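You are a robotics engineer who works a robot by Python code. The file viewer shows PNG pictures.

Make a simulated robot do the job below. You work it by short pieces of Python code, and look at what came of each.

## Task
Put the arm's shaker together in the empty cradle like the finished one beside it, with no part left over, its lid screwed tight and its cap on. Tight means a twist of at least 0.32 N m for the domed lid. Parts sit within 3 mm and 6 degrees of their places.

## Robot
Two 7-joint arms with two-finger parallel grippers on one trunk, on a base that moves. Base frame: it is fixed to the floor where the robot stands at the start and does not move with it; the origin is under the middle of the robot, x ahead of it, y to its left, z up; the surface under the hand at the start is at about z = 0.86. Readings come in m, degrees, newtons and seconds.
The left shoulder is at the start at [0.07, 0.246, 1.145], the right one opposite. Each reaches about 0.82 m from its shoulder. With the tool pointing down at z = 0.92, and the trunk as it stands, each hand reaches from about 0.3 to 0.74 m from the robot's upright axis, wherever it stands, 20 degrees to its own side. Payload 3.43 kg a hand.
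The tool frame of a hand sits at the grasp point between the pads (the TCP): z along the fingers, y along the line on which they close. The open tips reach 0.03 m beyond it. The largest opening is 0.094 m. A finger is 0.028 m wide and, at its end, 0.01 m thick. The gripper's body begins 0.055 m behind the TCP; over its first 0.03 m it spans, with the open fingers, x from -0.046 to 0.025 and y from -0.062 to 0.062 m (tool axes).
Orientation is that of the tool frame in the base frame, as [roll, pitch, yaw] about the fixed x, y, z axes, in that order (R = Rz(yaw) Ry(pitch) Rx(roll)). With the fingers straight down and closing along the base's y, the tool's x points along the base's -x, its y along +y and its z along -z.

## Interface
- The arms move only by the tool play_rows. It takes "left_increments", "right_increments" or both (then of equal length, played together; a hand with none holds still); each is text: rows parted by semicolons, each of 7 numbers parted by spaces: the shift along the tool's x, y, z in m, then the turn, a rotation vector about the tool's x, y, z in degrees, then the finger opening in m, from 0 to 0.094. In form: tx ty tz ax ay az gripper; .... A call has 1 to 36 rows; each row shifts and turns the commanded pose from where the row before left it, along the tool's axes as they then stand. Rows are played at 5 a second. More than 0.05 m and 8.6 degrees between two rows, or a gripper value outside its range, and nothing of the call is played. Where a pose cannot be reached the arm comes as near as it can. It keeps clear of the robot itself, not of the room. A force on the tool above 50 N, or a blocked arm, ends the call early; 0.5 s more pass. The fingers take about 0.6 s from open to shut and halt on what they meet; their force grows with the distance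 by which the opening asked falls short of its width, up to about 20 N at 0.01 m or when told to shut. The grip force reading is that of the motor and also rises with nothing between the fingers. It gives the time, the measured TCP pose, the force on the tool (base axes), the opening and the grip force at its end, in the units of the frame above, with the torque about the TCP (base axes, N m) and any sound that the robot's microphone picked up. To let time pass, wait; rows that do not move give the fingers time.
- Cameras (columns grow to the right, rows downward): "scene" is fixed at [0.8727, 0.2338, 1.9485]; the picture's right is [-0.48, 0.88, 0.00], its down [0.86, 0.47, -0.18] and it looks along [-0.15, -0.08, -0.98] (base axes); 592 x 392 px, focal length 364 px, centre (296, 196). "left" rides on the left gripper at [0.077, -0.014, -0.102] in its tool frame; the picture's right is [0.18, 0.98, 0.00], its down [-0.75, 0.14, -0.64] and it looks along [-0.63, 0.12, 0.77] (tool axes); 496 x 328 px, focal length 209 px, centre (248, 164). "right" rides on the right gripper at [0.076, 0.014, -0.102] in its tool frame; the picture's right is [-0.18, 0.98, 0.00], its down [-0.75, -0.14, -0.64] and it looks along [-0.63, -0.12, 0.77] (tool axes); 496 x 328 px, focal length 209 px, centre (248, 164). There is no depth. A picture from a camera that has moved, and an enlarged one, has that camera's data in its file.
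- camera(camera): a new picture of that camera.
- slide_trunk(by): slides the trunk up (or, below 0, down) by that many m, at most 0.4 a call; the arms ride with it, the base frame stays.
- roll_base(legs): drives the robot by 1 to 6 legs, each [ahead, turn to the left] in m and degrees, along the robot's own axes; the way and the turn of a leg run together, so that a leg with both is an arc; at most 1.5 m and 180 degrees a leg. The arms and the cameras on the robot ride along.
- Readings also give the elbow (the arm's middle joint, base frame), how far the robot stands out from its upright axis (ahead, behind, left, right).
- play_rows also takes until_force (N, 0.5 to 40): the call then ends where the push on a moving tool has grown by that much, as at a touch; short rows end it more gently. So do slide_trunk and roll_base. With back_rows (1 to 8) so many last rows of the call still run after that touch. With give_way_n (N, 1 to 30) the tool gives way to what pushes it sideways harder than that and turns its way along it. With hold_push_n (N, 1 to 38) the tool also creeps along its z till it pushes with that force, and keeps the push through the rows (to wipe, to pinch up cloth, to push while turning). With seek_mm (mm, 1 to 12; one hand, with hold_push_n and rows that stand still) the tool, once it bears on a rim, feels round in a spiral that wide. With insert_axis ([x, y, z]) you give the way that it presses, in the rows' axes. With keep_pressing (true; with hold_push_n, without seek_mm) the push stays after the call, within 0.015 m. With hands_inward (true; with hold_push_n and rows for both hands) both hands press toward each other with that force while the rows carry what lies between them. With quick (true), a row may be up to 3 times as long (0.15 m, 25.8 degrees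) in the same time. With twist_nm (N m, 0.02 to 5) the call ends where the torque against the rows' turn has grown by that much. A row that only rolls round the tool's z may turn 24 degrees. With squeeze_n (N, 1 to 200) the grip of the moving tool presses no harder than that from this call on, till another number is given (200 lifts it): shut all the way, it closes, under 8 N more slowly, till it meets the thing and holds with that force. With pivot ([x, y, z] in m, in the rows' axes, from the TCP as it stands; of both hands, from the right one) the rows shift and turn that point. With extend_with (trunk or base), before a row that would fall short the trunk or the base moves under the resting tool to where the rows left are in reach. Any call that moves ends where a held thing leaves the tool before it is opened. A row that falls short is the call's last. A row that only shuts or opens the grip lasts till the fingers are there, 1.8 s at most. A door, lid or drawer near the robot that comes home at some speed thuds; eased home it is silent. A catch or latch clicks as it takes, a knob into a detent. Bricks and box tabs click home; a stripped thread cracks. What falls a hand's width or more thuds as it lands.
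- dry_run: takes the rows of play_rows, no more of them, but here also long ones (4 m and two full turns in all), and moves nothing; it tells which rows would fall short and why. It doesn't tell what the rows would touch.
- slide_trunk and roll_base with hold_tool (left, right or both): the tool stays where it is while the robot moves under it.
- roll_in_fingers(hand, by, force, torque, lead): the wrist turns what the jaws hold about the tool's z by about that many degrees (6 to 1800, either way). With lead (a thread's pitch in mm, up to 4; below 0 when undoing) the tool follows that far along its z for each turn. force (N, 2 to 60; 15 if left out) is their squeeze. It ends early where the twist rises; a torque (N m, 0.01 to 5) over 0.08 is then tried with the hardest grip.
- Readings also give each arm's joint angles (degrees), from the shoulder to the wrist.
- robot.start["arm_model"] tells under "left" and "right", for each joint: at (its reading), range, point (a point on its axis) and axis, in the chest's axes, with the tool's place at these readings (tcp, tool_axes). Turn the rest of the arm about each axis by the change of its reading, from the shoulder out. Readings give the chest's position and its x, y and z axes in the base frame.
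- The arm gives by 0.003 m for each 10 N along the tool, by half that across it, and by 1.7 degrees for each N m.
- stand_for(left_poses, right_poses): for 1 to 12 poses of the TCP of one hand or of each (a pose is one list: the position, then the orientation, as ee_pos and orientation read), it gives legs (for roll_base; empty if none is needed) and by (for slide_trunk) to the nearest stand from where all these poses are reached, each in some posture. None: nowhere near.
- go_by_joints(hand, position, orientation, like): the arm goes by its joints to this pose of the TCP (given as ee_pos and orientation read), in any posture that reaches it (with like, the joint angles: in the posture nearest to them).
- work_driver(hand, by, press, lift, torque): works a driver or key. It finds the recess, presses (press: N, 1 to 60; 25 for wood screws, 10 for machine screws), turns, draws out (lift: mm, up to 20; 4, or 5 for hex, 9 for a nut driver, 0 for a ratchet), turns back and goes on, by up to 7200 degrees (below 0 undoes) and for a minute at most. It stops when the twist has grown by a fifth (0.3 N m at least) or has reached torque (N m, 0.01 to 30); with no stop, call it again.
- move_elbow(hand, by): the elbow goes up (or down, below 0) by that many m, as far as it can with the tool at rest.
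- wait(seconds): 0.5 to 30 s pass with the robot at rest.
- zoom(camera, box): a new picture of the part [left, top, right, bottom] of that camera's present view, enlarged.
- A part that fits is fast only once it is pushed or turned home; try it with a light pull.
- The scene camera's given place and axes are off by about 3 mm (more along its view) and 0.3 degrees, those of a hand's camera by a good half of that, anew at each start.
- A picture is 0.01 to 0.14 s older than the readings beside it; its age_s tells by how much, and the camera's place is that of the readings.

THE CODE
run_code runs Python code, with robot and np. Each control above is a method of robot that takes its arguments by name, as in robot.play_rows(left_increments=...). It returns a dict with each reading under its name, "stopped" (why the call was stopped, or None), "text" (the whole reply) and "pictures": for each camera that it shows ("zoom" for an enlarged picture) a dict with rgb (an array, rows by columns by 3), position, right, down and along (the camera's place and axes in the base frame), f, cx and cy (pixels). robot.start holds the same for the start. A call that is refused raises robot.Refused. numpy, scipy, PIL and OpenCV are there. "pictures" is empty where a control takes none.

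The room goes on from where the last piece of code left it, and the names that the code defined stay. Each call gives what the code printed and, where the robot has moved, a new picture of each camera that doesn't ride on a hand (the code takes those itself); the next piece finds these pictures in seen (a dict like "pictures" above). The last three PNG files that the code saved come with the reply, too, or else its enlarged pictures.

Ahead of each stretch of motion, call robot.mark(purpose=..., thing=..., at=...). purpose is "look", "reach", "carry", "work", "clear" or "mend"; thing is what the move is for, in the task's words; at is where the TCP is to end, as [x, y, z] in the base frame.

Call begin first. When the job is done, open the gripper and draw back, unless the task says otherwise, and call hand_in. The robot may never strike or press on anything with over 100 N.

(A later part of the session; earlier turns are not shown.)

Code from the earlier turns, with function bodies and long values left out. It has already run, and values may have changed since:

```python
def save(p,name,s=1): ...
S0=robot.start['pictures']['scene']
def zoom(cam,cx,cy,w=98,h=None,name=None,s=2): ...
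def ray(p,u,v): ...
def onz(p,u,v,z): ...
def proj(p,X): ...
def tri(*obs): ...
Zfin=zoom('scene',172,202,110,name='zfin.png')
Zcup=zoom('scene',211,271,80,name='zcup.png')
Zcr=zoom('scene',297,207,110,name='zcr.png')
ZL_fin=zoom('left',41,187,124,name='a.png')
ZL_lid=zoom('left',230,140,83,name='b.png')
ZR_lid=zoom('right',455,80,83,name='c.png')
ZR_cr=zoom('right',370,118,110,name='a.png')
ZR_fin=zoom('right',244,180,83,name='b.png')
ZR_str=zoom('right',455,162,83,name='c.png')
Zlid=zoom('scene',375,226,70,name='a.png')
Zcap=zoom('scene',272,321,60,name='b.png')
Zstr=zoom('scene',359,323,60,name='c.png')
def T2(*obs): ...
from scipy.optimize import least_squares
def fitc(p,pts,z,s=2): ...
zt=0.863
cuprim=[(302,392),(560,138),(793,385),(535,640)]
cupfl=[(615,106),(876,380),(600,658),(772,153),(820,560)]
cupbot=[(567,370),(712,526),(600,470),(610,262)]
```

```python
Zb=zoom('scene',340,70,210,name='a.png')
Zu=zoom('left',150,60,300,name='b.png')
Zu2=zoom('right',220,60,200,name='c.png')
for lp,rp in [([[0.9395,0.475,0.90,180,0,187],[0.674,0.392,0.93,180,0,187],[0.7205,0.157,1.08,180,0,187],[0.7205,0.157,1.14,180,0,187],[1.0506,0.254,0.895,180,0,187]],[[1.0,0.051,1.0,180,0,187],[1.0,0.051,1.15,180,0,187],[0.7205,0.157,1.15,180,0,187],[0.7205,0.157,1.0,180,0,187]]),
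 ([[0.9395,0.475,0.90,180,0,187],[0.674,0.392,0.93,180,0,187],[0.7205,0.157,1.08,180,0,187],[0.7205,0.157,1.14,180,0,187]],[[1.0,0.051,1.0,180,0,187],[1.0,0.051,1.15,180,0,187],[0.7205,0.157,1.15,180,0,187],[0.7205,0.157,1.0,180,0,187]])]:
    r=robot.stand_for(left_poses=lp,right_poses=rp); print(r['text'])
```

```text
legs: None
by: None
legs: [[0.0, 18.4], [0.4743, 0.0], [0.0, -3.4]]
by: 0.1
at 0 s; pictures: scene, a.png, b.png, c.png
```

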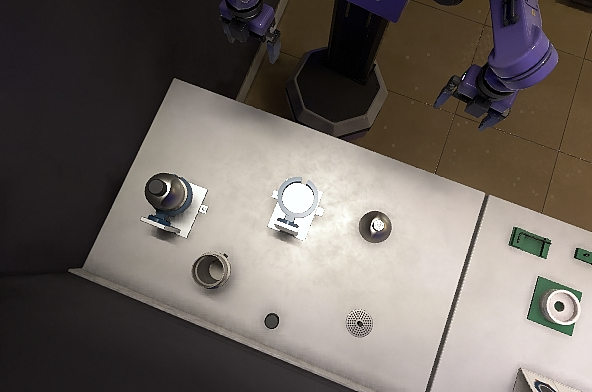

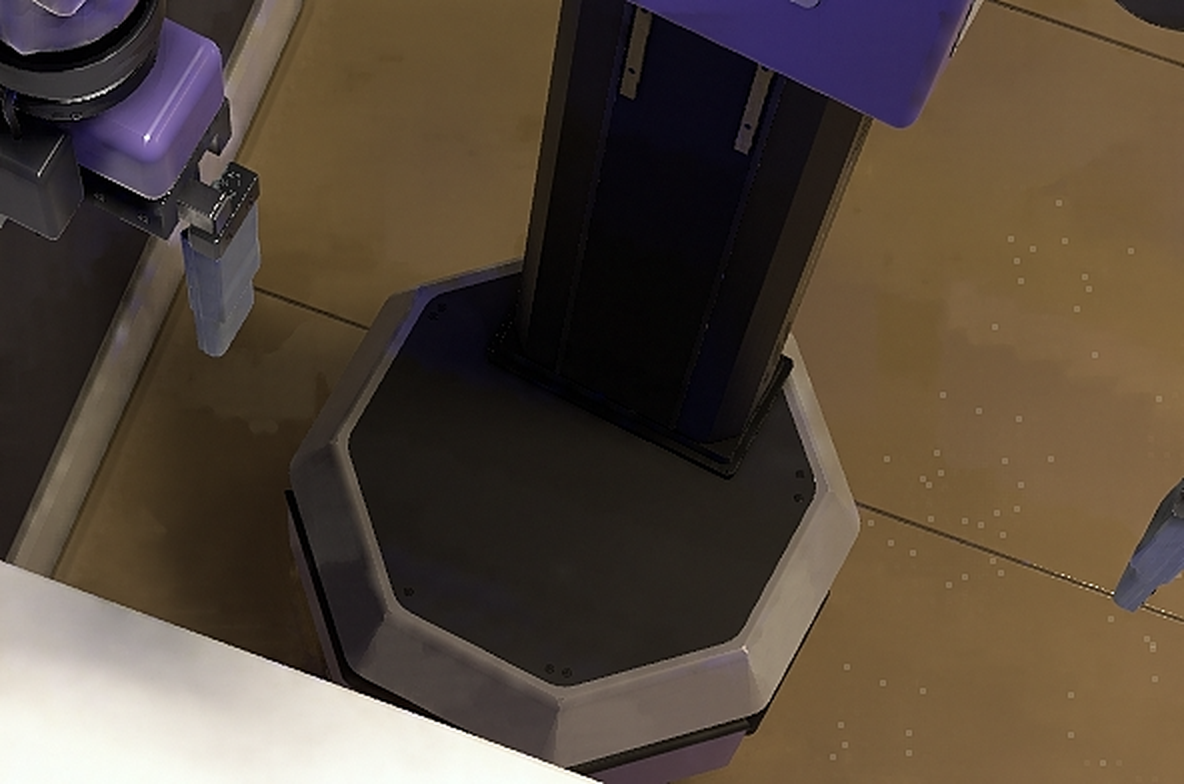

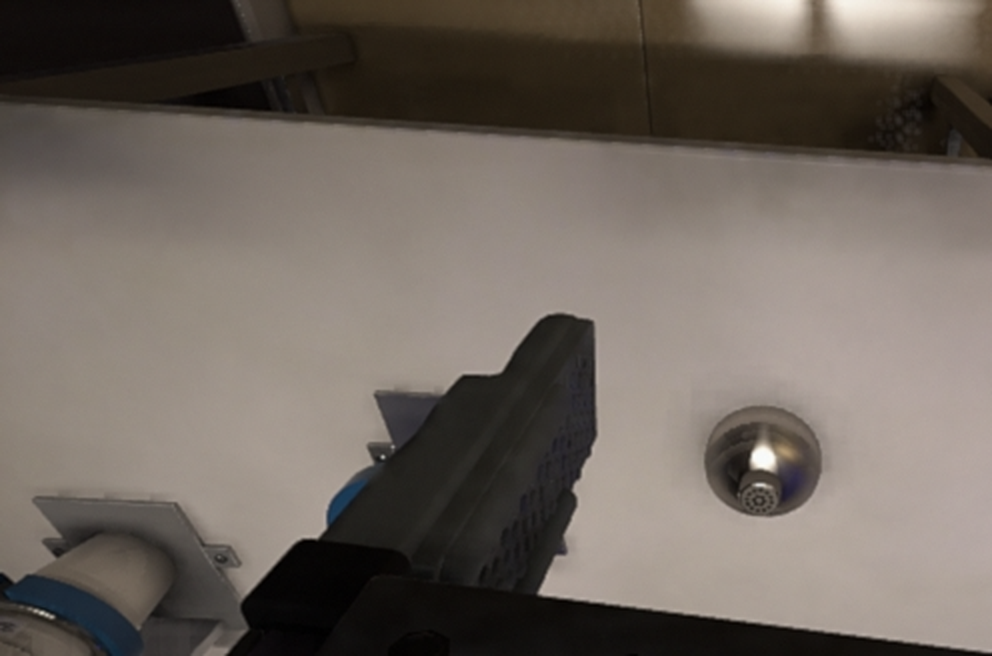

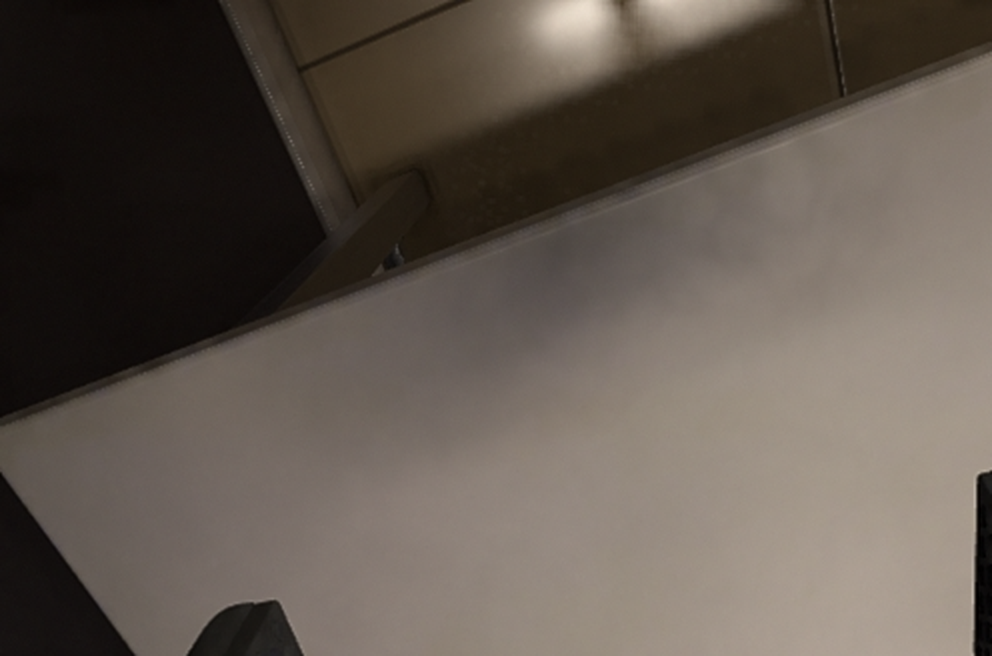

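```python
from scipy.spatial.transform import Rotation as Rot, Slerp
th=np.radians(7.1); ex=np.array([np.cos(th),np.sin(th),0]); ey=np.array([-np.sin(th),np.cos(th),0])
def tf(X): X=np.array(X); return np.array([X@ex,X@ey,X[2]])
for uv in [(60,565),(305,0)]: print('skirting foot',tf(onz(Zb,uv[0]/2,uv[1]/2,0)))
for uv in [(360,205),(270,0)]: print('skirting foot R',tf(onz(Zu2,uv[0]/2,uv[1]/2,0)))
print('leg',tf(onz(Zu2,420/2,180/2,0)), tf(onz(Zu,940/2,80/2,0)))
for z in (0.2,0.25,0.3): print('column foot',z,onz(Zb,490/2,360/2,z),onz(Zb,730/2,477/2,z))
for z in (0.85,0.9,0.95,1.0,1.05): print('chest corner',z,onz(Zb,905/2,127/2,z),onz(Zb,630/2,3/2,z))
AM=robot.start['arm_model']
def fk(h,q,full=False):
    m=AM[h]; R=np.eye(3); t=np.zeros(3); pts=[]; axs=[]
    for i in range(7):
        a=np.array(m['axis'][i]); a=a/np.linalg.norm(a); p=np.array(m['point'][i])
        pts.append(R@p+t); axs.append(R@a)
        Ri=Rot.from_rotvec(a*np.radians(q[i]-m['at'][i])).as_matrix()
        t=t+R@(p-Ri@p); R=R@Ri
    P=R@np.array(m['tcp'])+t; Rt=R@np.array(m['tool_axes']).T
    return (P,Rt,np.array(pts),np.array(axs)) if full else (P,Rt)
for h in ('left','right'):
    print(fk(h,AM[h]['at'],True)[:3])
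def pose(st,h): return np.array(st[h+'_ee_pos']),Rot.from_euler('xyz',st[h+'_orientation'],degrees=True)
def down(yaw,tilt=0,roll=0):
    # yaw: 180 => as at start; tilt>0 leans the fingers toward the tool's -x (ahead)
    return Rot.from_euler('xyz',[180,0,yaw],degrees=True)*Rot.from_euler('y',-tilt,degrees=True)*Rot.from_euler('x',roll,degrees=True)
def rows_from(poses,start):
    p0,R0=start; out=[]
    for p,R,g in poses:
        d=R0.inv().apply(np.array(p)-p0); w=(R0.inv()*R).as_rotvec(degrees=True)
        out.append('%.5f %.5f %.5f %.3f %.3f %.3f %.4f'%(*d,*w,g)); p0,R0=np.array(p),R
    return '; '.join(out)
ST=robot.start
r=robot.dry_run(left_increments=rows_from([([0.68,0.25,0.92],down(180),0.09),([0.72,0.25,0.92],down(180),0.09),([0.76,0.25,0.92],down(180),0.09)],pose(ST,'left')))
print(r)
```

```text
skirting foot [ 0.1661 -0.4748  0.    ]
skirting foot [-0.5252 -0.4813  0.    ]
skirting foot R [ 0.5427 -0.4758  0.    ]
skirting foot R [ 0.3496 -0.4777  0.    ]
leg [ 0.5412 -0.4003  0.    ] [0.5375 0.5405 0.    ]
column foot 0.2 [-0.0772 -0.1305  0.2   ] [-0.0795  0.1181  0.2   ]
column foot 0.25 [-0.05   -0.1201  0.25  ] [-0.0522  0.1214  0.25  ]
column foot 0.3 [-0.0229 -0.1097  0.3   ] [-0.025   0.1247  0.3   ]
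chest corner 0.85 [0.0237 0.152  0.85  ] [ 0.0283 -0.0303  0.85  ]
chest corner 0.9 [0.0624 0.1558 0.9   ] [ 0.0667 -0.0183  0.9   ]
chest corner 0.95 [0.101  0.1595 0.95  ] [ 0.1051 -0.0062  0.95  ]
chest corner 1.0 [0.1397 0.1632 1.    ] [0.1436 0.0058 1.    ]
chest corner 1.05 [0.1783 0.1669 1.05  ] [0.182  0.0178 1.05  ]
(array([0.4333, 0.3955, 0.0988]), array([[-1.    ,  0.0003,  0.0006],
       [ 0.0003,  1.    ,  0.0003],
       [-0.0006,  0.0003, -1.    ]]), array([[0.0699, 0.177 , 0.0001],
       [0.0699, 0.2462, 0.0001],
       [0.0854, 0.2338, 0.0847],
       [0.1465, 0.2208, 0.2797],
       [0.2415, 0.2737, 0.3023],
       [0.4332, 0.3954, 0.2888],
       [0.4332, 0.3954, 0.2338]]))
(array([ 0.5081, -0.071 ,  0.0974]), array([[-1.    ,  0.0003,  0.0008],
       [ 0.0003,  1.    ,  0.0004],
       [-0.0008,  0.0004, -1.    ]]), array([[ 0.0699, -0.1772,  0.0001],
       [ 0.0699, -0.2464,  0.0001],
       [ 0.1066, -0.2467,  0.0787],
       [ 0.2151, -0.2314,  0.2518],
       [ 0.3108, -0.1843,  0.2828],
       [ 0.508 , -0.071 ,  0.2874],
       [ 0.508 , -0.071 ,  0.2324]]))
{'stopped': None, 'text': 'left hand would fall short: row 2, 3 (row 2: the arm is stretched; short by 0.023 m and 0.0 degrees; no clear posture reaches the last pose from here; it does with the base 0.2 m ahead and 0.0 to the left; with extend_with the robot looks for a place from which the rows are in reach)', 'left hand would fall short': 'row 2, 3 (row 2: the arm is stretched; short by 0.023 m and 0.0 degrees; no clear posture reaches the last pose from here; it does with the base 0.2 m ahead and 0.0 to the left; with extend_with the robot looks for a place from which the rows are in reach)', 'pictures': {}}
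at 0 s; pictures: scene
```

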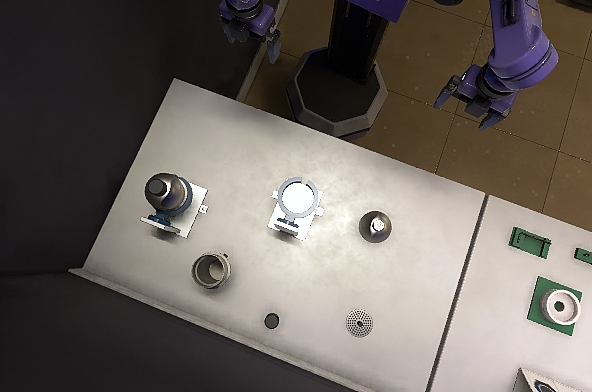

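```python
c_cup=np.array([1.0,0.0508]); 
for z in (0.955,0.96,0.965):
    a=onz(Zcup,789/2,132/2,z); b=onz(Zcup,838/2,168/2,z); m=(a+b)/2
    print(z,a,b,np.linalg.norm(a-b),np.degrees(np.arctan2(*(m[:2]-c_cup)[::-1])),np.linalg.norm(m[:2]-c_cup))
def emu(h,stand,wps,verbose=True):
    bx,by,hd,dz=stand   # table frame x', y', heading relative to table normal, trunk rise
    B=bx*ex+by*ey+np.array([0,0,dz]); RB=Rot.from_euler('z',np.degrees(th)+hd,degrees=True)
    ps=[(RB.inv().apply(np.array(p)-B),RB.inv()*R,0.09) for p,R in wps]
    try:
        r=robot.dry_run(**{h+'_increments':rows_from(ps,pose(ST,h))})
        return r['text']
    except robot.Refused as e: return 'REF '+str(e)
CR=[0.7205,0.157]
wR=[([1.0,0.051,1.08],down(166)),([1.0,0.051,1.005],down(166)),([1.0,0.051,1.17],down(166)),([*CR,1.17],down(186)),([*CR,1.015],down(186)),([*CR,1.15],down(186))]
def wL(y1=187,y2=187,y3=187,yc=170):
    return [([0.9395,0.475,0.97],down(y1)),([0.9395,0.475,0.90],down(y1)),([0.9395,0.475,1.05],down(y1)),([*CR,1.10],down(yc)),([*CR,1.035],down(yc)),([*CR,1.10],down(yc)),
    ([0.674,0.392,1.05],down(y2)),([0.674,0.392,0.935],down(y2)),([0.674,0.392,1.08],down(y2)),([*CR,1.12],down(yc)),([*CR,1.08],down(yc)),([*CR,1.14],down(yc)),([1.0506,0.254,1.0],down(y3)),([1.0506,0.254,0.897],down(y3)),([1.0506,0.254,1.0],down(y3)),([*CR,1.15],down(yc)),([*CR,1.09],down(yc))]
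for stand in [(0.40,0.0,0,0),(0.42,0.0,0,0),(0.42,0.05,-10,0),(0.44,0.05,0,0.0),(0.40,0.0,-10,0.0),(0.38,0.0,-15,0.0)]:
    print(stand); print('  R',emu('right',stand,wR)[:250]); print('  L',emu('left',stand,wL())[:250])
```

```text
0.955 [0.9477 0.0547 0.955 ] [0.949  0.0658 0.955 ] 0.01119072539563827 169.67075830412418 0.052526192725662696
0.96 [0.9473 0.0556 0.96  ] [0.9486 0.0666 0.96  ] 0.011134405690577137 168.8164304021897 0.053063160572467565
0.965 [0.9469 0.0565 0.965 ] [0.9482 0.0675 0.965 ] 0.011078085985516087 167.97940163449255 0.0536116882705563
(0.4, 0.0, 0, 0)
  R every row is in reach
  L every row is in reach
(0.42, 0.0, 0, 0)
  R every row is in reach
  L left hand would fall short: row 4, 5, 6, 7, 8, 9, 10, 11, 12, 13 (row 4: the arm would meet the robot's body; short by 0.202 m and 8.0 degrees; another posture of the arm reaches the last pose; with extend_with the robot looks for a place from which 
(0.42, 0.05, -10, 0)
  R every row is in reach
  L left hand would fall short: row 4, 5, 6, 7, 8, 9, 10, 11, 12, 13 (row 4: the arm would meet the robot's body; short by 0.234 m and 10.0 degrees; another posture of the arm reaches the last pose; with extend_with the robot looks for a place from which
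(0.44, 0.05, 0, 0.0)
  R every row is in reach
  L left hand would fall short: row 7, 8, 9 (row 7: joint 4 at its end (1 is at the shoulder); short by 0.086 m and 6.0 degrees; another posture of the arm reaches the last pose; with extend_with the robot looks for a place from which the rows are in rea
(0.4, 0.0, -10, 0.0)
  R right hand would fall short: row 3 (row 3: joint 2 at its end (1 is at the shoulder); short by 0.041 m and 0.0 degrees; another posture of the arm reaches the last pose; with extend_with the robot looks for a place from which the rows are in reach)
  L left hand would fall short: row 4, 5, 6, 7, 8, 9, 10, 11, 12, 13 (row 4: the arm would meet the robot's body; short by 0.198 m and 8.0 degrees; another posture of the arm reaches the last pose; with extend_with the robot looks for a place from which 
(0.38, 0.0, -15, 0.0)
  R right hand would fall short: row 1, 2, 3, 4 (row 1: the arm is stretched; short by 0.053 m and 1.0 degrees; another posture of the arm reaches the last pose; with extend_with the robot looks for a place from which the rows are in reach)
  L left hand would fall short: row 4, 5, 6, 7, 8, 9, 10, 11, 12, 13, 16, 17 (row 4: the arm would meet the robot's body; short by 0.184 m and 8.0 degrees; another posture of the arm reaches the last pose; with extend_with the robot looks for a place fro
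at 0 s; pictures: scene
```

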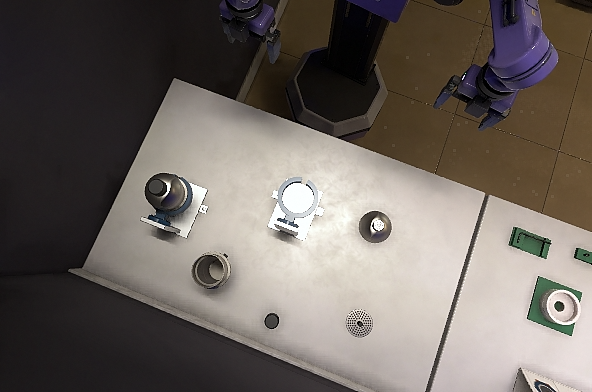

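```python
import re,time
def short(t):
    if t.startswith('every'): return 'ok'
    m=re.search(r'\(row (\d+): ([^;]*);\s*short by ([\d.]+)',t)
    return '%s:%s:%s'%(m.group(1),m.group(2)[:22],m.group(3)) if m else t[:80]
t0=time.time()
for dz in (0,0.04):
  for bx in (0.38,0.40,0.42):
    for by,hd in ((-0.02,0),(0.0,0),(0.02,0),(0.0,6),(-0.02,6),(0.02,6)):
        s=(bx,by,hd,dz); print(s,'R',short(emu('right',s,wR)),'| L',short(emu('left',s,wL())))
print(time.time()-t0)
```

```text
(0.38, -0.02, 0, 0) R ok | L 13:the arm is stretched:0.008
(0.38, 0.0, 0, 0) R ok | L 13:the arm is stretched:0.012
(0.38, 0.02, 0, 0) R ok | L 13:the arm is stretched:0.018
(0.38, 0.0, 6, 0) R ok | L 13:the arm is stretched:0.045
(0.38, -0.02, 6, 0) R ok | L 13:the arm is stretched:0.04
(0.38, 0.02, 6, 0) R ok | L 13:the arm would meet the:0.276
(0.4, -0.02, 0, 0) R ok | L 4:the arm would meet the:0.175
(0.4, 0.0, 0, 0) R ok | L ok
(0.4, 0.02, 0, 0) R ok | L 8:joint 4 at its end (1 :0.048
(0.4, 0.0, 6, 0) R ok | L 13:the arm is stretched:0.021
(0.4, -0.02, 6, 0) R ok | L 13:the arm is stretched:0.016
(0.4, 0.02, 6, 0) R ok | L 13:the arm would meet the:0.249
(0.42, -0.02, 0, 0) R ok | L 4:the arm would meet the:0.198
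(0.42, 0.0, 0, 0) R ok | L 4:the arm would meet the:0.202
(0.42, 0.02, 0, 0) R ok | L 7:joint 4 at its end (1 :0.037
(0.42, 0.0, 6, 0) R ok | L ok
(0.42, -0.02, 6, 0) R ok | L ok
(0.42, 0.02, 6, 0) R ok | L 13:the arm would meet the:0.226
(0.38, -0.02, 0, 0.04) R ok | L 13:the arm is stretched:0.006
(0.38, 0.0, 0, 0.04) R ok | L 13:the arm is stretched:0.011
(0.38, 0.02, 0, 0.04) R ok | L 13:the arm is stretched:0.015
(0.38, 0.0, 6, 0.04) R ok | L 13:the arm is stretched:0.042
(0.38, -0.02, 6, 0.04) R ok | L 13:the arm is stretched:0.037
(0.38, 0.02, 6, 0.04) R ok | L 13:the arm would meet the:0.273
(0.4, -0.02, 0, 0.04) R ok | L ok
(0.4, 0.0, 0, 0.04) R ok | L ok
(0.4, 0.02, 0, 0.04) R ok | L 8:joint 4 at its end (1 :0.087
(0.4, 0.0, 6, 0.04) R ok | L 13:the arm is stretched:0.018
(0.4, -0.02, 6, 0.04) R ok | L 13:the arm is stretched:0.014
(0.4, 0.02, 6, 0.04) R ok | L 13:the arm would meet the:0.249
(0.42, -0.02, 0, 0.04) R ok | L 7:joint 4 at its end (1 :0.123
(0.42, 0.0, 0, 0.04) R ok | L 7:joint 4 at its end (1 :0.111
(0.42, 0.02, 0, 0.04) R ok | L 7:joint 4 at its end (1 :0.099
(0.42, 0.0, 6, 0.04) R ok | L 14:the arm is stretched:0.02
(0.42, -0.02, 6, 0.04) R ok | L ok
(0.42, 0.02, 6, 0.04) R ok | L 13:the arm would meet the:0.226
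57.2157621383667
at 0 s; pictures: scene
```

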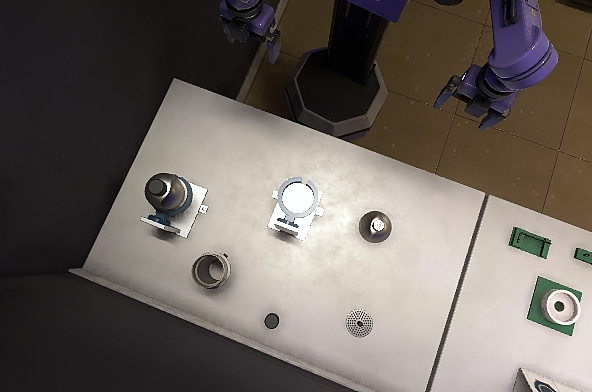

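```python
wR2=[([1.0,0.051,1.08],down(168)),([1.0,0.051,1.005],down(168)),([1.0,0.051,1.06],down(168)),([0.88,0.06,1.17],down(175)),([*CR,1.17],down(186)),([*CR,1.015],down(186)),([*CR,1.15],down(186)),([0.85,0.0,1.2],down(190)),
     ([1.03,0.24,1.0],down(200)),([1.0506,0.254,0.897],down(200)),([1.03,0.24,1.0],down(200)),([0.87,0.2,1.13],down(200)),([*CR,1.15],down(200)),([*CR,1.09],down(200)),([*CR,1.2],down(200))]
def wL2(y1=187,y2=187,yc=170):
    return [([0.9395,0.475,0.97],down(y1)),([0.9395,0.475,0.90],down(y1)),([0.92,0.45,1.0],down(y1)),([*CR,1.10],down(yc)),([*CR,1.035],down(yc)),([*CR,1.10],down(yc)),
    ([0.674,0.392,1.05],down(y2)),([0.674,0.392,0.935],down(y2)),([0.674,0.392,1.08],down(y2)),([*CR,1.12],down(yc)),([*CR,1.08],down(yc)),([*CR,1.14],down(yc)),([0.7,0.4,1.16],down(yc))]
t0=time.time()
for dz in (0,):
  for bx in (0.38,0.40,0.42):
    for by,hd in ((0.08,12),(0.12,12),(0.16,12),(0.12,6),(0.16,6),(0.20,6),(0.08,18),(0.12,18)):
        s=(bx,by,hd,dz); print(s,'R',short(emu('right',s,wR2)),'| L',short(emu('left',s,wL2())))
print(time.time()-t0)
```

```text
(0.38, 0.08, 12, 0) R 10:the arm is stretched:0.033 | L 4:the arm would meet the:0.226
(0.38, 0.12, 12, 0) R ok | L 4:the arm would meet the:0.269
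(0.38, 0.16, 12, 0) R ok | L 4:the arm would meet the:0.304
(0.38, 0.12, 6, 0) R 10:the arm is stretched:0.077 | L 4:the arm would meet the:0.206
(0.38, 0.16, 6, 0) R 10:the arm is stretched:0.021 | L 4:the arm would meet the:0.26
(0.38, 0.2, 6, 0) R ok | L 4:the arm would meet the:0.292
(0.38, 0.08, 18, 0) R ok | L 4:the arm would meet the:0.276
(0.38, 0.12, 18, 0) R ok | L 4:the arm would meet the:0.319
(0.4, 0.08, 12, 0) R ok | L 4:the arm would meet the:0.219
(0.4, 0.12, 12, 0) R ok | L 4:the arm would meet the:0.279
(0.4, 0.16, 12, 0) R ok | L 4:the arm would meet the:0.311
(0.4, 0.12, 6, 0) R 10:the arm is stretched:0.006 | L ok
(0.4, 0.16, 6, 0) R ok | L 4:the arm would meet the:0.257
(0.4, 0.2, 6, 0) R ok | L 4:the arm would meet the:0.304
(0.4, 0.08, 18, 0) R ok | L 4:the arm would meet the:0.282
(0.4, 0.12, 18, 0) R ok | L 4:the arm would meet the:0.324
(0.42, 0.08, 12, 0) R ok | L ok
(0.42, 0.12, 12, 0) R ok | L 4:the arm would meet the:0.275
(0.42, 0.16, 12, 0) R 6:joint 4 at its end (1 :0.026 | L 4:the arm would meet the:0.319
(0.42, 0.12, 6, 0) R ok | L ok
(0.42, 0.16, 6, 0) R ok | L ok
(0.42, 0.2, 6, 0) R ok | L 4:the arm would meet the:0.314
(0.42, 0.08, 18, 0) R ok | L 4:the arm would meet the:0.291
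(0.42, 0.12, 18, 0) R 6:joint 4 at its end (1 :0.03 | L 4:the arm would meet the:0.33
79.58834505081177
at 0 s; pictures: scene
```

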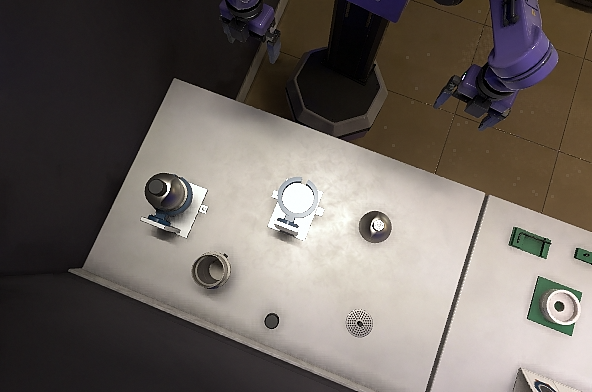

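```python
def wL3(y1=187,y2=187,yc=170):
    return [([0.9395,0.475,0.97],down(y1)),([0.9395,0.475,0.90],down(y1)),([0.92,0.46,0.97],down(y1)),([0.78,0.36,1.08],down(y1)),([*CR,1.10],down(yc)),([*CR,1.035],down(yc)),([*CR,1.10],down(yc)),
    ([0.674,0.392,1.05],down(y2)),([0.674,0.392,0.935],down(y2)),([0.674,0.392,1.08],down(y2)),([*CR,1.12],down(yc)),([*CR,1.08],down(yc)),([*CR,1.08],down(yc-80)),([*CR,1.14],down(yc-80)),([0.7,0.4,1.16],down(yc))]
for s in [(0.42,0.13,6,0),(0.41,0.12,5,0),(0.43,0.14,7,0),(0.41,0.14,7,0),(0.43,0.12,5,0),(0.41,0.14,5,0),(0.41,0.12,7,0),(0.41,0.13,8,0),(0.42,0.15,4,0),(0.41,0.16,4,0)]:
    print(s,'R',short(emu('right',s,wR2)),'| L',short(emu('left',s,wL3())))
def drive(legs,x=0.0006,y=-0.0017,h=0.0):
    for d,a in legs:
        for k in range(200):
            h+=np.radians(a)/400; x+=d/200*np.cos(h); y+=d/200*np.sin(h); h+=np.radians(a)/400
    return np.array([x,y,np.degrees(h)])
B=0.415*ex+0.135*ey
r=least_squares(lambda q:(drive([(q[0],q[1]),(q[2],13.1-q[1])])[:2]-B[:2]).tolist()+[0.1*(q[0]-0.15)],[0.15,40,0.3]); print(r.x,B)
```

```text
(0.42, 0.13, 6, 0) R ok | L ok
(0.41, 0.12, 5, 0) R ok | L ok
(0.43, 0.14, 7, 0) R ok | L ok
(0.41, 0.14, 7, 0) R ok | L ok
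(0.43, 0.12, 5, 0) R ok | L 9:joint 4 at its end (1 :0.068
(0.41, 0.14, 5, 0) R ok | L ok
(0.41, 0.12, 7, 0) R ok | L ok
(0.41, 0.13, 8, 0) R ok | L ok
(0.42, 0.15, 4, 0) R ok | L ok
(0.41, 0.16, 4, 0) R ok | L ok
[ 0.15   42.0026  0.2937] [0.3951 0.1853 0.    ]
at 0 s; pictures: scene
```

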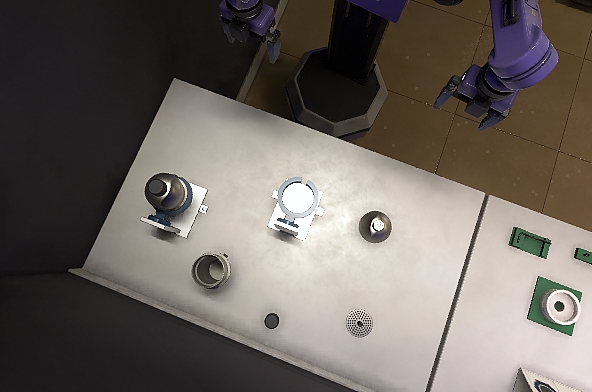

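```python
robot.mark(purpose='reach',thing='shaker cup',at=[0.906,0.23,1.242])
ST=robot.roll_base(legs=[[0.15,42.0],[0.2937,-28.9]])
print(ST['text'])
L1=robot.camera(camera='left')['pictures']['left']; R1=robot.camera(camera='right')['pictures']['right']
save(L1,'a.png',2); save(R1,'b.png',2)
```

```text
time_s: 4.7
left_ee_pos: [0.7257, 0.6713, 1.2434]
left_orientation: [-180.0, 0.2, -166.8]
left_force: [-0.1, 0.7, -0.5]
left_moment: [0.0, -0.01, 0.0]
left_opening: 0.0941
left_grasp_force: 0.2
left_joint angles: [169.7, -8.2, -32.8, 89.1, 45.4, -104.7, 0.6]
left_elbow: [0.488, 0.4366, 1.4256]
right_ee_pos: [0.9054, 0.2338, 1.2419]
right_orientation: [180.0, 0.1, -166.9]
right_force: [0.3, 0.0, -0.4]
right_moment: [0.0, -0.02, -0.02]
right_opening: 0.0944
right_grasp_force: 0.1
right_joint angles: [155.1, 0.2, 32.7, 67.6, 22.7, -111.0, 65.9]
right_elbow: [0.6579, 0.0109, 1.3997]
trunk travel left (down, up): [-0.725, 0.115]
robot x, y, heading: [0.3943, 0.1862, 13.3]
stands out: [0.564, 0.272, 0.458, 0.311]
chest position: [0.3945, 0.1882, 1.1441]
chest axes: [[0.9741, 0.2261, 0.0006], [-0.2261, 0.9741, -0.0004], [-0.0007, 0.0002, 1.0]]
at 5 s; pictures: scene, a.png, b.png
```

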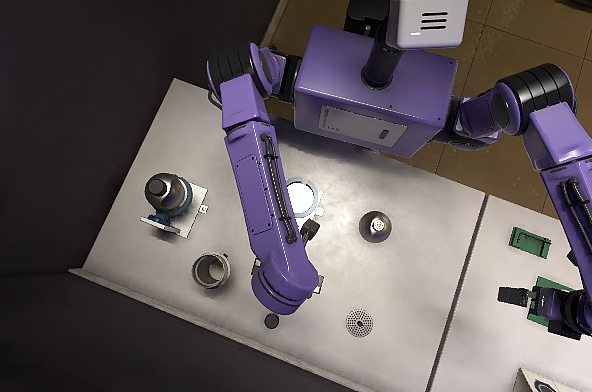

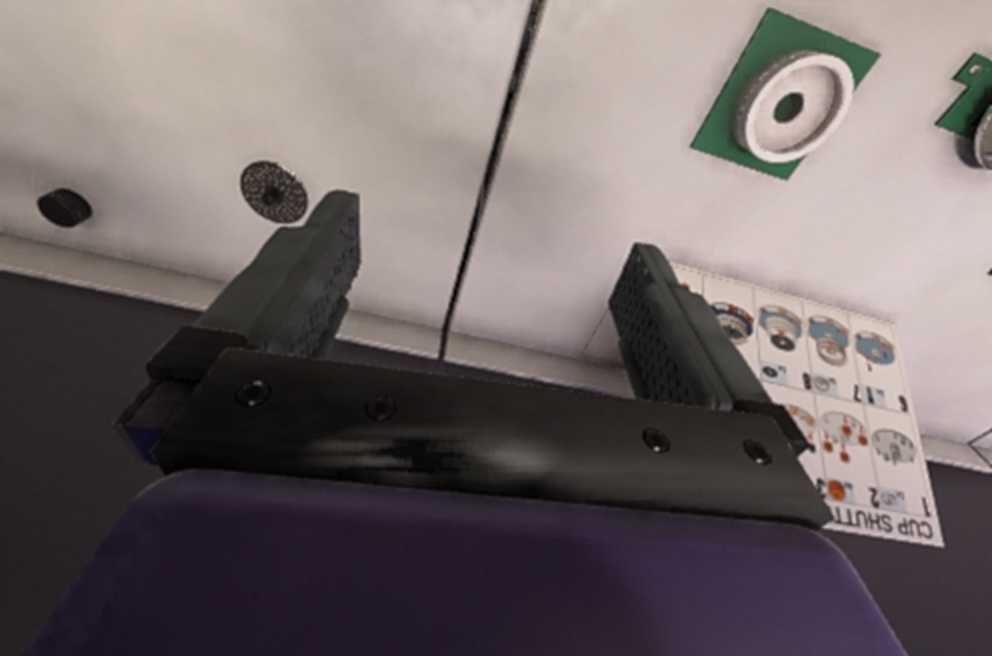

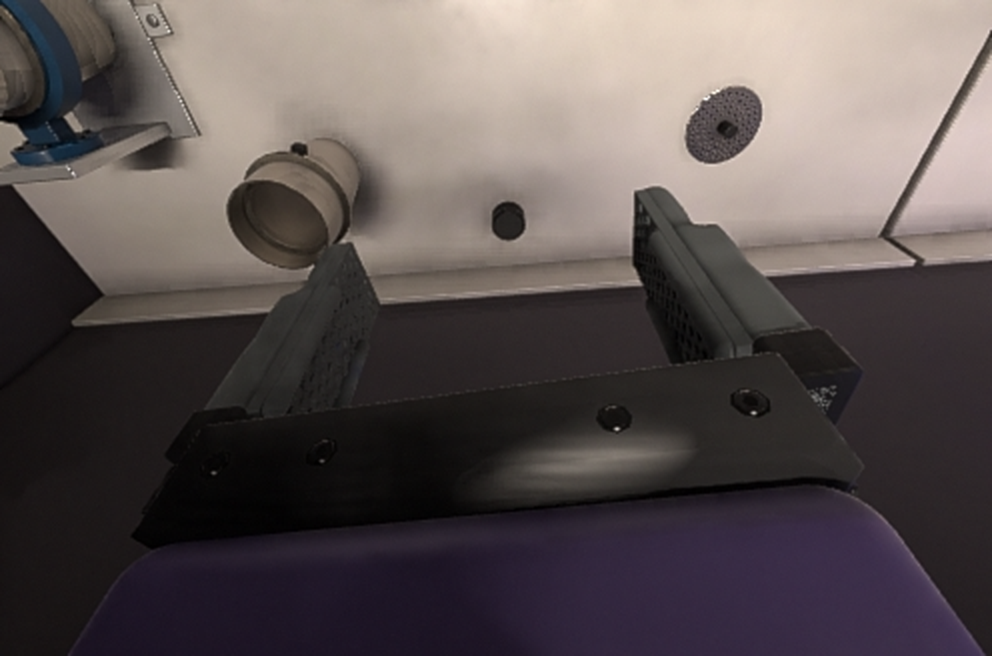

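```python
ZR1_cup=zoom('right',146,101,110,name='a.png')
ZR1_cap=zoom('right',254,110,60,name='b.png')
ZR1_str=zoom('right',362,62,83,name='c.png')
```

```text
at 5 s; pictures: a.png, b.png, c.png
```

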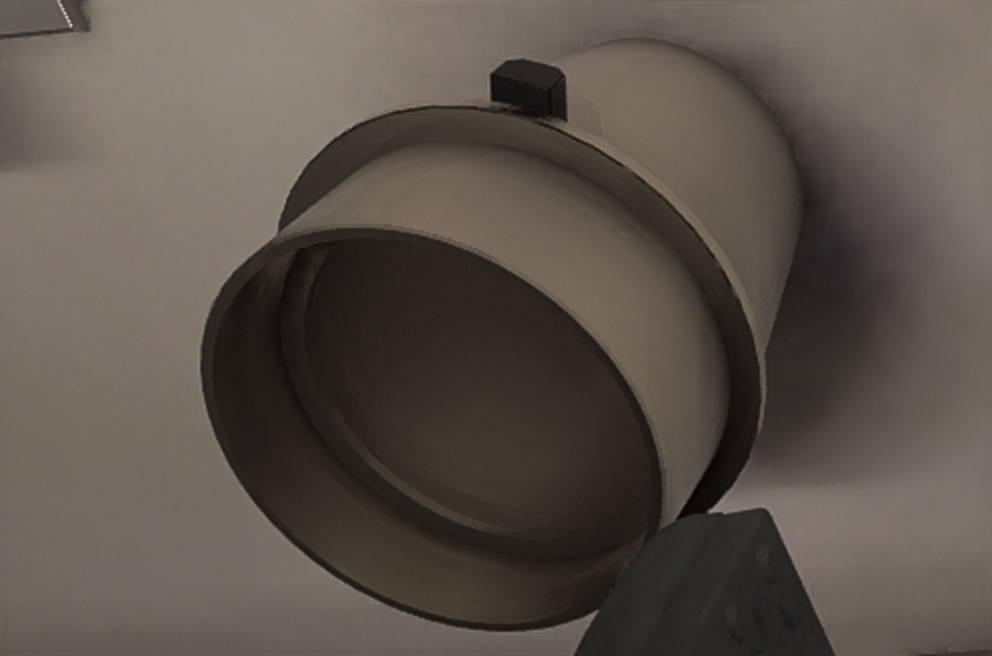

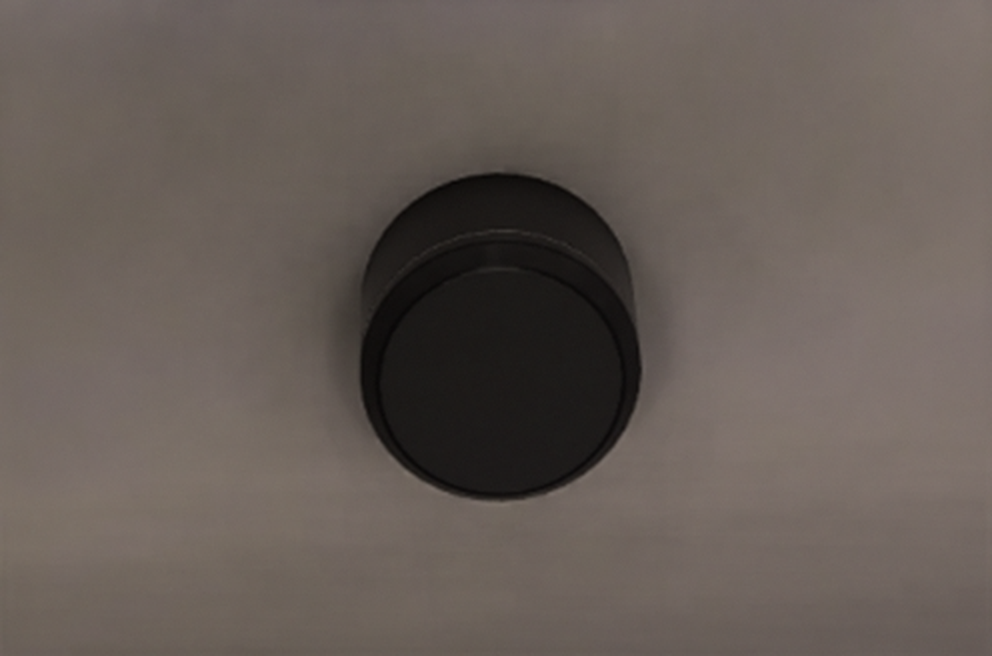

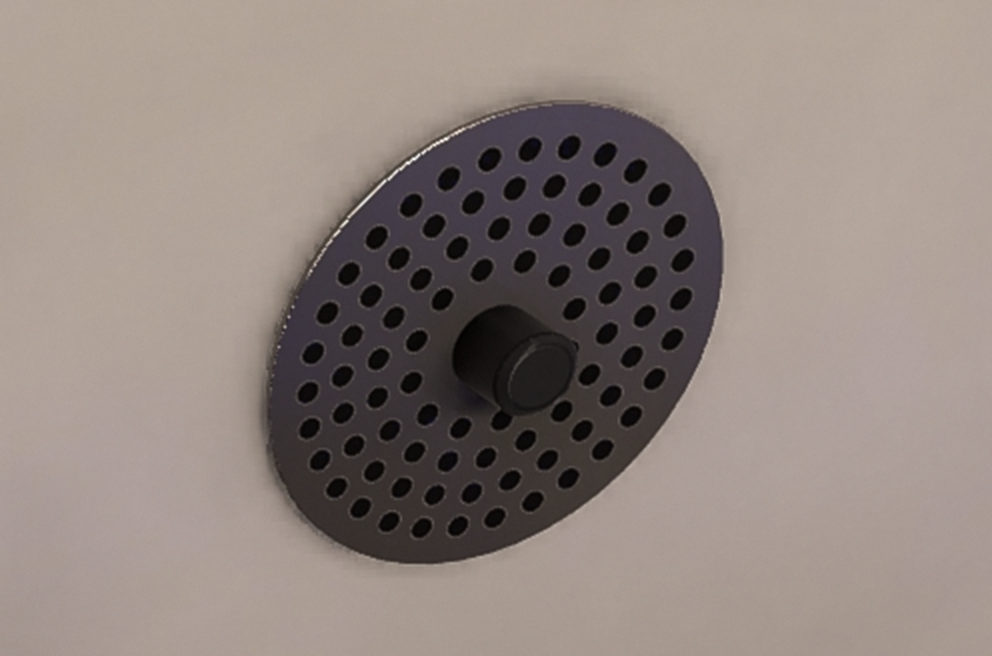

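```python
ZL1_cap=zoom('left',33,104,66,name='a.png')
ZL1_str=zoom('left',137,96,66,name='b.png')
ZR1_fin=zoom('right',70,46,140,name='c.png')
```

```text
at 5 s; pictures: a.png, b.png, c.png
```

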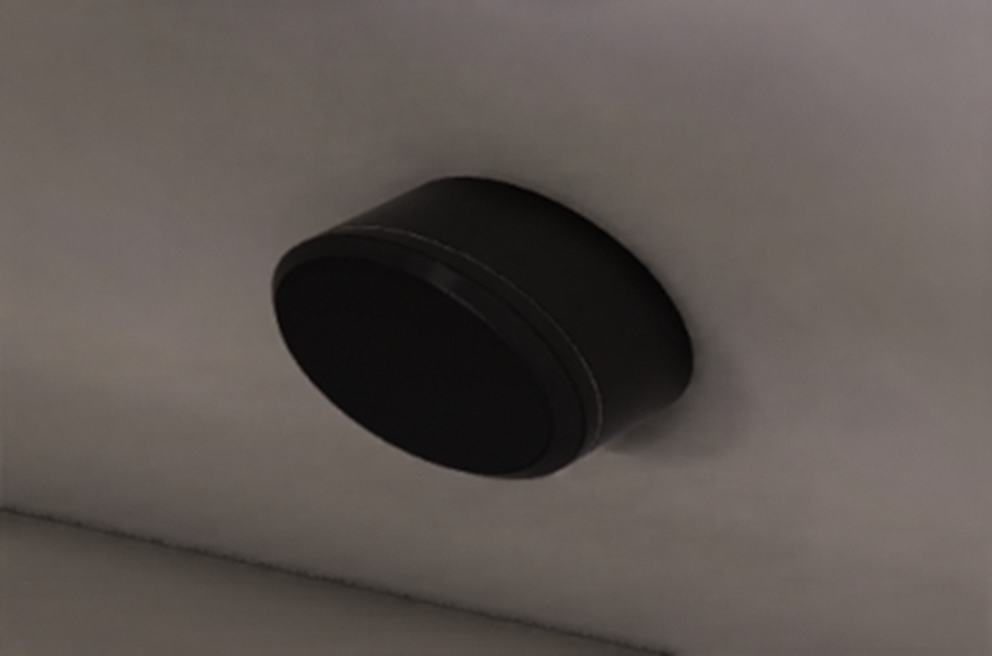

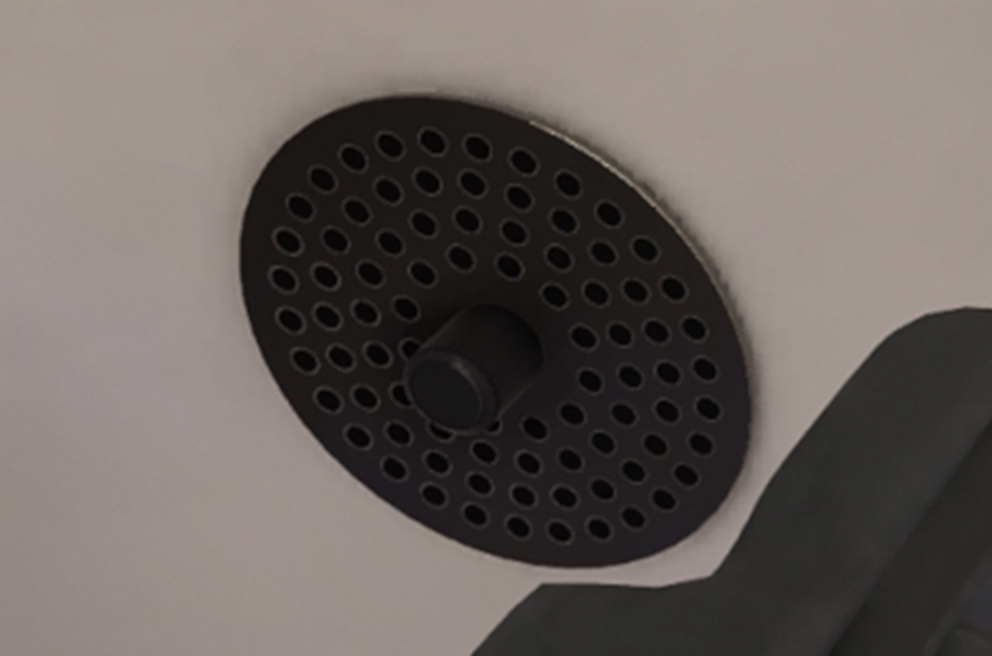

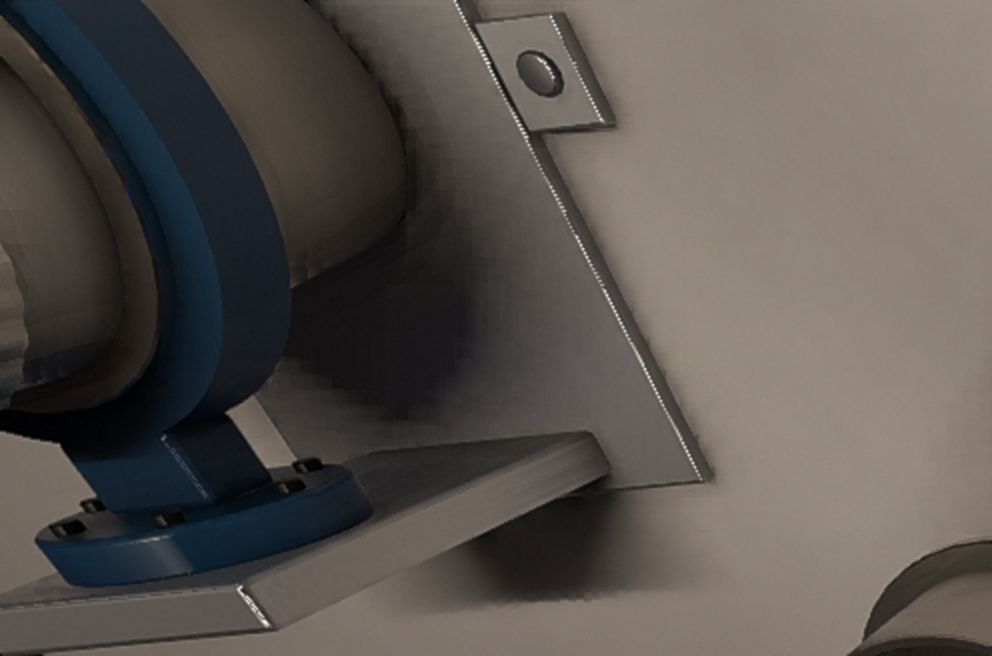

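```python
OBP=[];OBC=[];INIT={}
def addp(name,*obs):
    for p,view,u,v in obs: OBP.append((p,view,name,u/2,v/2))
    if name+'.x' not in INIT:
        X,_=tri(*[(p,u,v) for p,view,n,u,v in OBP if n==name]); 
        for k,c in zip('xyz',X): INIT[name+'.'+k]=c
def addax(obj,zname,p,view,u,v): OBC.append((p,view,obj,zname,None,np.array([[u,v]])/2))
def addc(obj,zname,rname,p,view,pts): OBC.append((p,view,obj,zname,rname,np.array(pts)/2))
def corr(p,view,V):
    cam=view[0]; M=np.array([p['right'],p['down'],p['along']]).T
    U,_,Vt=np.linalg.svd(M); M=U@Vt
    d=np.array([V.get('cam%s%d'%(cam,i),0) for i in range(6)])+np.array([V.get('view%s_%d'%(view,i),0) for i in range(6)])
    M2=M@Rot.from_rotvec(d[3:]).as_matrix()
    q=dict(p); q['position']=np.array(p['position'])+M@d[:3]; q['right'],q['down'],q['along']=M2.T
    return q
ang=np.linspace(0,2*np.pi,241)
def circ(c,z,r): return np.c_[c[0]+r*np.cos(ang),c[1]+r*np.sin(ang),np.full_like(ang,z)]
def sdist(poly,pts):
    a=poly[:-1];b=poly[1:];d=b-a;L=np.linalg.norm(d,axis=1);out=[]
    for q in pts:
        i=np.argmin(np.linalg.norm((a+b)/2-q,axis=1)); out.append((d[i,0]*(q-a[i])[1]-d[i,1]*(q-a[i])[0])/L[i])
    return np.array(out)
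PRI={}
def solve(show=True):
    global V
    views=sorted({o[1] for o in OBP+OBC}); pri=dict(PRI)
    for cam,(a,b) in dict(S=(0.003,0.3),L=(0.0015,0.17),R=(0.0015,0.17)).items():
        for i in range(6): pri['cam%s%d'%(cam,i)]=(0,(a*(2 if cam=='S' and i==2 else 1)) if i<3 else np.radians(b))
    for v in views:
        if v[0]!='S':
            for i in range(6): pri['view%s_%d'%(v,i)]=(0,0.0004 if i<3 else np.radians(0.07))
    for k in pri: INIT.setdefault(k,pri[k][0])
    keys=list(INIT); 
    def res(x,det=False):
        W=dict(zip(keys,x)); out=[];names=[];cache={}
        def C(p,view):
            if id(p) not in cache: cache[id(p)]=corr(p,view,W)
            return cache[id(p)]
        for p,view,n,u,v in OBP:
            out.append((proj(C(p,view),[W[n+'.x'],W[n+'.y'],W[n+'.z']])-[u,v])/1.2); names.append((view,n))
        for p,view,obj,zn,rn,pts in OBC:
            c=[W[obj+'.x'],W[obj+'.y']]
            if rn is None: out.append((proj(C(p,view),[*c,W[zn]])-pts[0])/1.0)
            else: out.append(sdist(proj(C(p,view),circ(c,W[zn],W[rn])),pts)/1.0)
            names.append((view,obj,zn,rn))
        if det: return names,out
        out.append([(W[k]-m)/s for k,(m,s) in pri.items()])
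        return np.concatenate(out)
    r=least_squares(res,[INIT[k] for k in keys],x_scale=0.001,loss='soft_l1',f_scale=2)
    V=dict(zip(keys,r.x)); INIT.update(V)
    sd=dict(zip(keys,np.sqrt(np.diag(np.linalg.pinv(r.jac.T@r.jac)))))
    if show:
        for n,o in zip(*res(r.x,True)):
            if np.abs(o).max()>2.0: print('big',n,np.round(o,1))
        print('; '.join('%s %.4f(%.1f)'%(k,V[k],sd[k]*1000) for k in keys if not k.startswith('view') and not k.startswith('p_')))
    return V
addp('p_plate',(Zcr,'S',871,233),(ZR_cr,'R0',597,33))
addp('p_screw',(Zcr,'S',841,440),(ZR_cr,'R0',637,229))
addp('so+',(Zcr,'S',716,97),(ZR_cr,'R0',588,291))
addp('si+',(Zcr,'S',692,138),(ZR_cr,'R0',574,343))
addp('so-',(Zcr,'S',650,72),(ZR_cr,'R0',500,317))
addp('si-',(Zcr,'S',640,118),(ZR_cr,'R0',505,364))
addp('p_fc',(Zfin,'S',976,260),(ZR_fin,'R0',645,90),(ZL_fin,'L0',420,57))
addp('p_fs',(Zfin,'S',932,466),(ZR_fin,'R0',757,247),(ZL_fin,'L0',534,184),(ZR1_fin,'R1',536,74))
addp('p_fu',(Zfin,'S',516,648),(ZL_fin,'L0',293,603),(ZR1_fin,'R1',239,586))
addp('p_fso',(Zfin,'S',695,121),(ZR_fin,'R0',447,455),(ZL_fin,'L0',10,266))
INIT.update({'lid.x':0.674,'lid.y':0.393,'lid.ztop':0.925,'lid.zsk':0.885,'lid.rsk':0.0457,'lid.rb':0.0465,'table':0.863,
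 'str.x':0.9395,'str.y':0.475,'str.zk':0.887,'str.zd':0.867,'str.r':0.0384,'cap.x':1.0506,'cap.y':0.254,'cap.zt':0.89,'cap.rt':0.0173,'cap.r':0.02,
 'cup.x':1.0,'cup.y':0.051,'cup.zr':1.01,'cup.rr':0.042,'cup.zf':0.966,'cup.rf':0.0485,'cup.zl':0.99,'cup.rl':0.036,'cup.rli':0.04,'ring.x':0.7205,'ring.y':0.157,'ring.z':0.974,'ring.ro':0.0564,'ring.ri':0.0439})
for p,v,a,b in [(Zlid,'S',660,380),(ZL_lid,'L0',492,462),(ZR_lid,'R0',933,413)]: addax('lid','lid.ztop',p,v,a,b)
addc('lid','lid.zsk','lid.rsk',Zlid,'S',[(348,400),(595,136),(876,405),(615,667)])
addc('lid','lid.zsk','lid.rsk',ZL_lid,'L0',[(500,184),(400,208),(600,203),(300,335),(706,340)])
addc('lid','lid.zsk','lid.rsk',ZR_lid,'R0',[(437,475),(652,165),(920,54),(500,300),(570,585)])
addc('lid','table','lid.rb',ZL_lid,'L0',[(500,122),(400,148),(610,150)])
addc('lid','table','lid.rb',ZR_lid,'R0',[(335,420),(810,9),(600,82),(410,245)])
addc('lid','table','lid.rb',Zlid,'S',[(316,410),(365,260)])
for p,v,a,b in [(Zstr,'S',621,419),(ZR_str,'R0',567,392),(ZR1_str,'R1',540,373),(ZL1_str,'L1',446,393)]: addax('str','str.zk',p,v,a,b)
addc('str','str.zd','str.r',Zstr,'S',[(337,390),(595,123),(865,400),(607,674)])
addc('str','str.zd','str.r',ZR_str,'R0',[(700,272),(415,458),(329,405),(620,215)])
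addc('str','str.zd','str.r',ZR1_str,'R1',[(724,250),(418,564),(273,420),(575,103)])
addc('str','str.zd','str.r',ZL1_str,'L1',[(239,255),(410,96),(748,410),(580,568)])
addc('cap','cap.zt','cap.rt',Zcap,'S',[(463,405),(585,277),(707,405),(585,533)])
addc('cap','cap.zt','cap.rt',ZR1_cap,'R1',[(379,385),(500,267),(624,380),(502,494)])
addc('cap','cap.zt','cap.rt',ZL1_cap,'L1',[(278,300),(340,255),(553,425),(495,473),(435,280)])
addc('cap','table','cap.r',Zcap,'S',[(597,231),(736,370),(700,275),(500,277)])
addc('cap','table','cap.r',ZR1_cap,'R1',[(497,172),(400,212),(595,212)])
addc('cap','table','cap.r',ZL1_cap,'L1',[(465,176),(694,355),(600,230)])
addc('cup','cup.zr','cup.rr',Zcup,'S',cuprim)
addc('cup','cup.zr','cup.rr',ZR1_cup,'R1',[(201,365),(355,226),(663,480),(505,631),(560,307),(300,552)])
addc('cup','cup.zf','cup.rf',Zcup,'S',cupfl)
addc('cup','cup.zf','cup.rf',ZR1_cup,'R1',[(450,107),(320,152),(620,163),(760,400),(725,275)])
addc('cup','cup.zl','cup.rl',Zcup,'S',[(385,395),(570,585),(450,228),(450,540)])
addc('cup','cup.zl','cup.rl',ZR1_cup,'R1',[(305,325),(550,541),(400,472)])
addc('cup','cup.zl','cup.rli',Zcup,'S',[(358,395),(570,611)])
addc('ring','ring.z','ring.ro',Zcr,'S',[(381,290),(600,68),(825,290),(620,509),(760,133),(447,450)])
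addc('ring','ring.z','ring.ri',Zcr,'S',[(429,290),(600,115),(777,290),(603,458)])
addc('ring','ring.z','ring.ro',ZR_cr,'R0',[(800,415),(630,288),(735,312),(760,535)])
addc('ring','ring.z','ring.ri',ZR_cr,'R0',[(738,440),(620,342)])
V=solve()
print(T2((Zcup,789,134),(ZR1_cup,492,78)),T2((Zcup,838,168),(ZR1_cup,551,89)))
```

```text
big ('L0', 'lid', 'lid.zsk', 'lid.rsk') [-0.3 -2.5  2.  -0.1 -0.7]
big ('R0', 'lid', 'lid.zsk', 'lid.rsk') [-0.2 -1.4 -0.2  3.   0. ]
big ('S', 'cup', 'cup.zf', 'cup.rf') [-0.7 -1.1 -0.   0.8  5. ]
big ('S', 'cup', 'cup.zl', 'cup.rl') [-0.5 -1.5  3.  -0.1]
big ('R1', 'cup', 'cup.zl', 'cup.rl') [ 0.4  2.4 -4.9]
so+.x 0.6632(1.4); so+.y 0.1596(1.4); so+.z 0.9745(1.7); si+.x 0.6757(1.4); si+.y 0.1592(1.4); si+.z 0.9745(1.7); so-.x 0.6657(1.4); so-.y 0.1417(1.4); so-.z 0.9753(1.7); si-.x 0.6777(1.4); si-.y 0.1450(1.4); si-.z 0.9753(1.7); lid.x 0.6737(1.4); lid.y 0.3943(1.3); lid.ztop 0.9249(1.6); lid.zsk 0.8870(1.7); lid.rsk 0.0459(0.2); lid.rb 0.0472(0.3); table 0.8632(1.7); str.x 0.9411(1.6); str.y 0.4787(1.4); str.zk 0.8852(1.8); str.zd 0.8665(1.8); str.r 0.0385(0.1); cap.x 1.0541(1.8); cap.y 0.2556(1.5); cap.zt 0.8887(1.7); cap.rt 0.0177(0.1); cap.r 0.0205(0.2); cup.x 1.0024(1.6); cup.y 0.0503(1.6); cup.zr 1.0119(1.6); cup.rr 0.0421(0.2); cup.zf 0.9669(1.8); cup.rf 0.0489(0.2); cup.zl 0.9835(2.1); cup.rl 0.0357(0.4); cup.rli 0.0399(0.4); ring.x 0.7204(1.4); ring.y 0.1578(1.4); ring.z 0.9745(1.5); ring.ro 0.0570(0.2); ring.ri 0.0444(0.2); camS0 0.0022(2.1); camS1 -0.0001(2.0); camS2 -0.0092(1.9); camS3 -0.0002(2.0); camS4 -0.0017(2.1); camS5 -0.0008(1.5); camL0 -0.0008(1.2); camL1 0.0004(1.3); camL2 -0.0006(1.2); camL3 0.0011(2.2); camL4 -0.0013(2.0); camL5 -0.0005(1.6); camR0 0.0004(1.2); camR1 -0.0006(1.3); camR2 0.0010(1.2); camR3 -0.0009(1.7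); camR4 -0.0012(1.8); camR5 0.0015(1.5)
(array([0.9476, 0.0577, 0.9679]), array([0.0009, 0.0009])) (array([0.9487, 0.0689, 0.9691]), array([0.0011, 0.0011]))
at 5 s; pictures: none, as the robot has not moved
```

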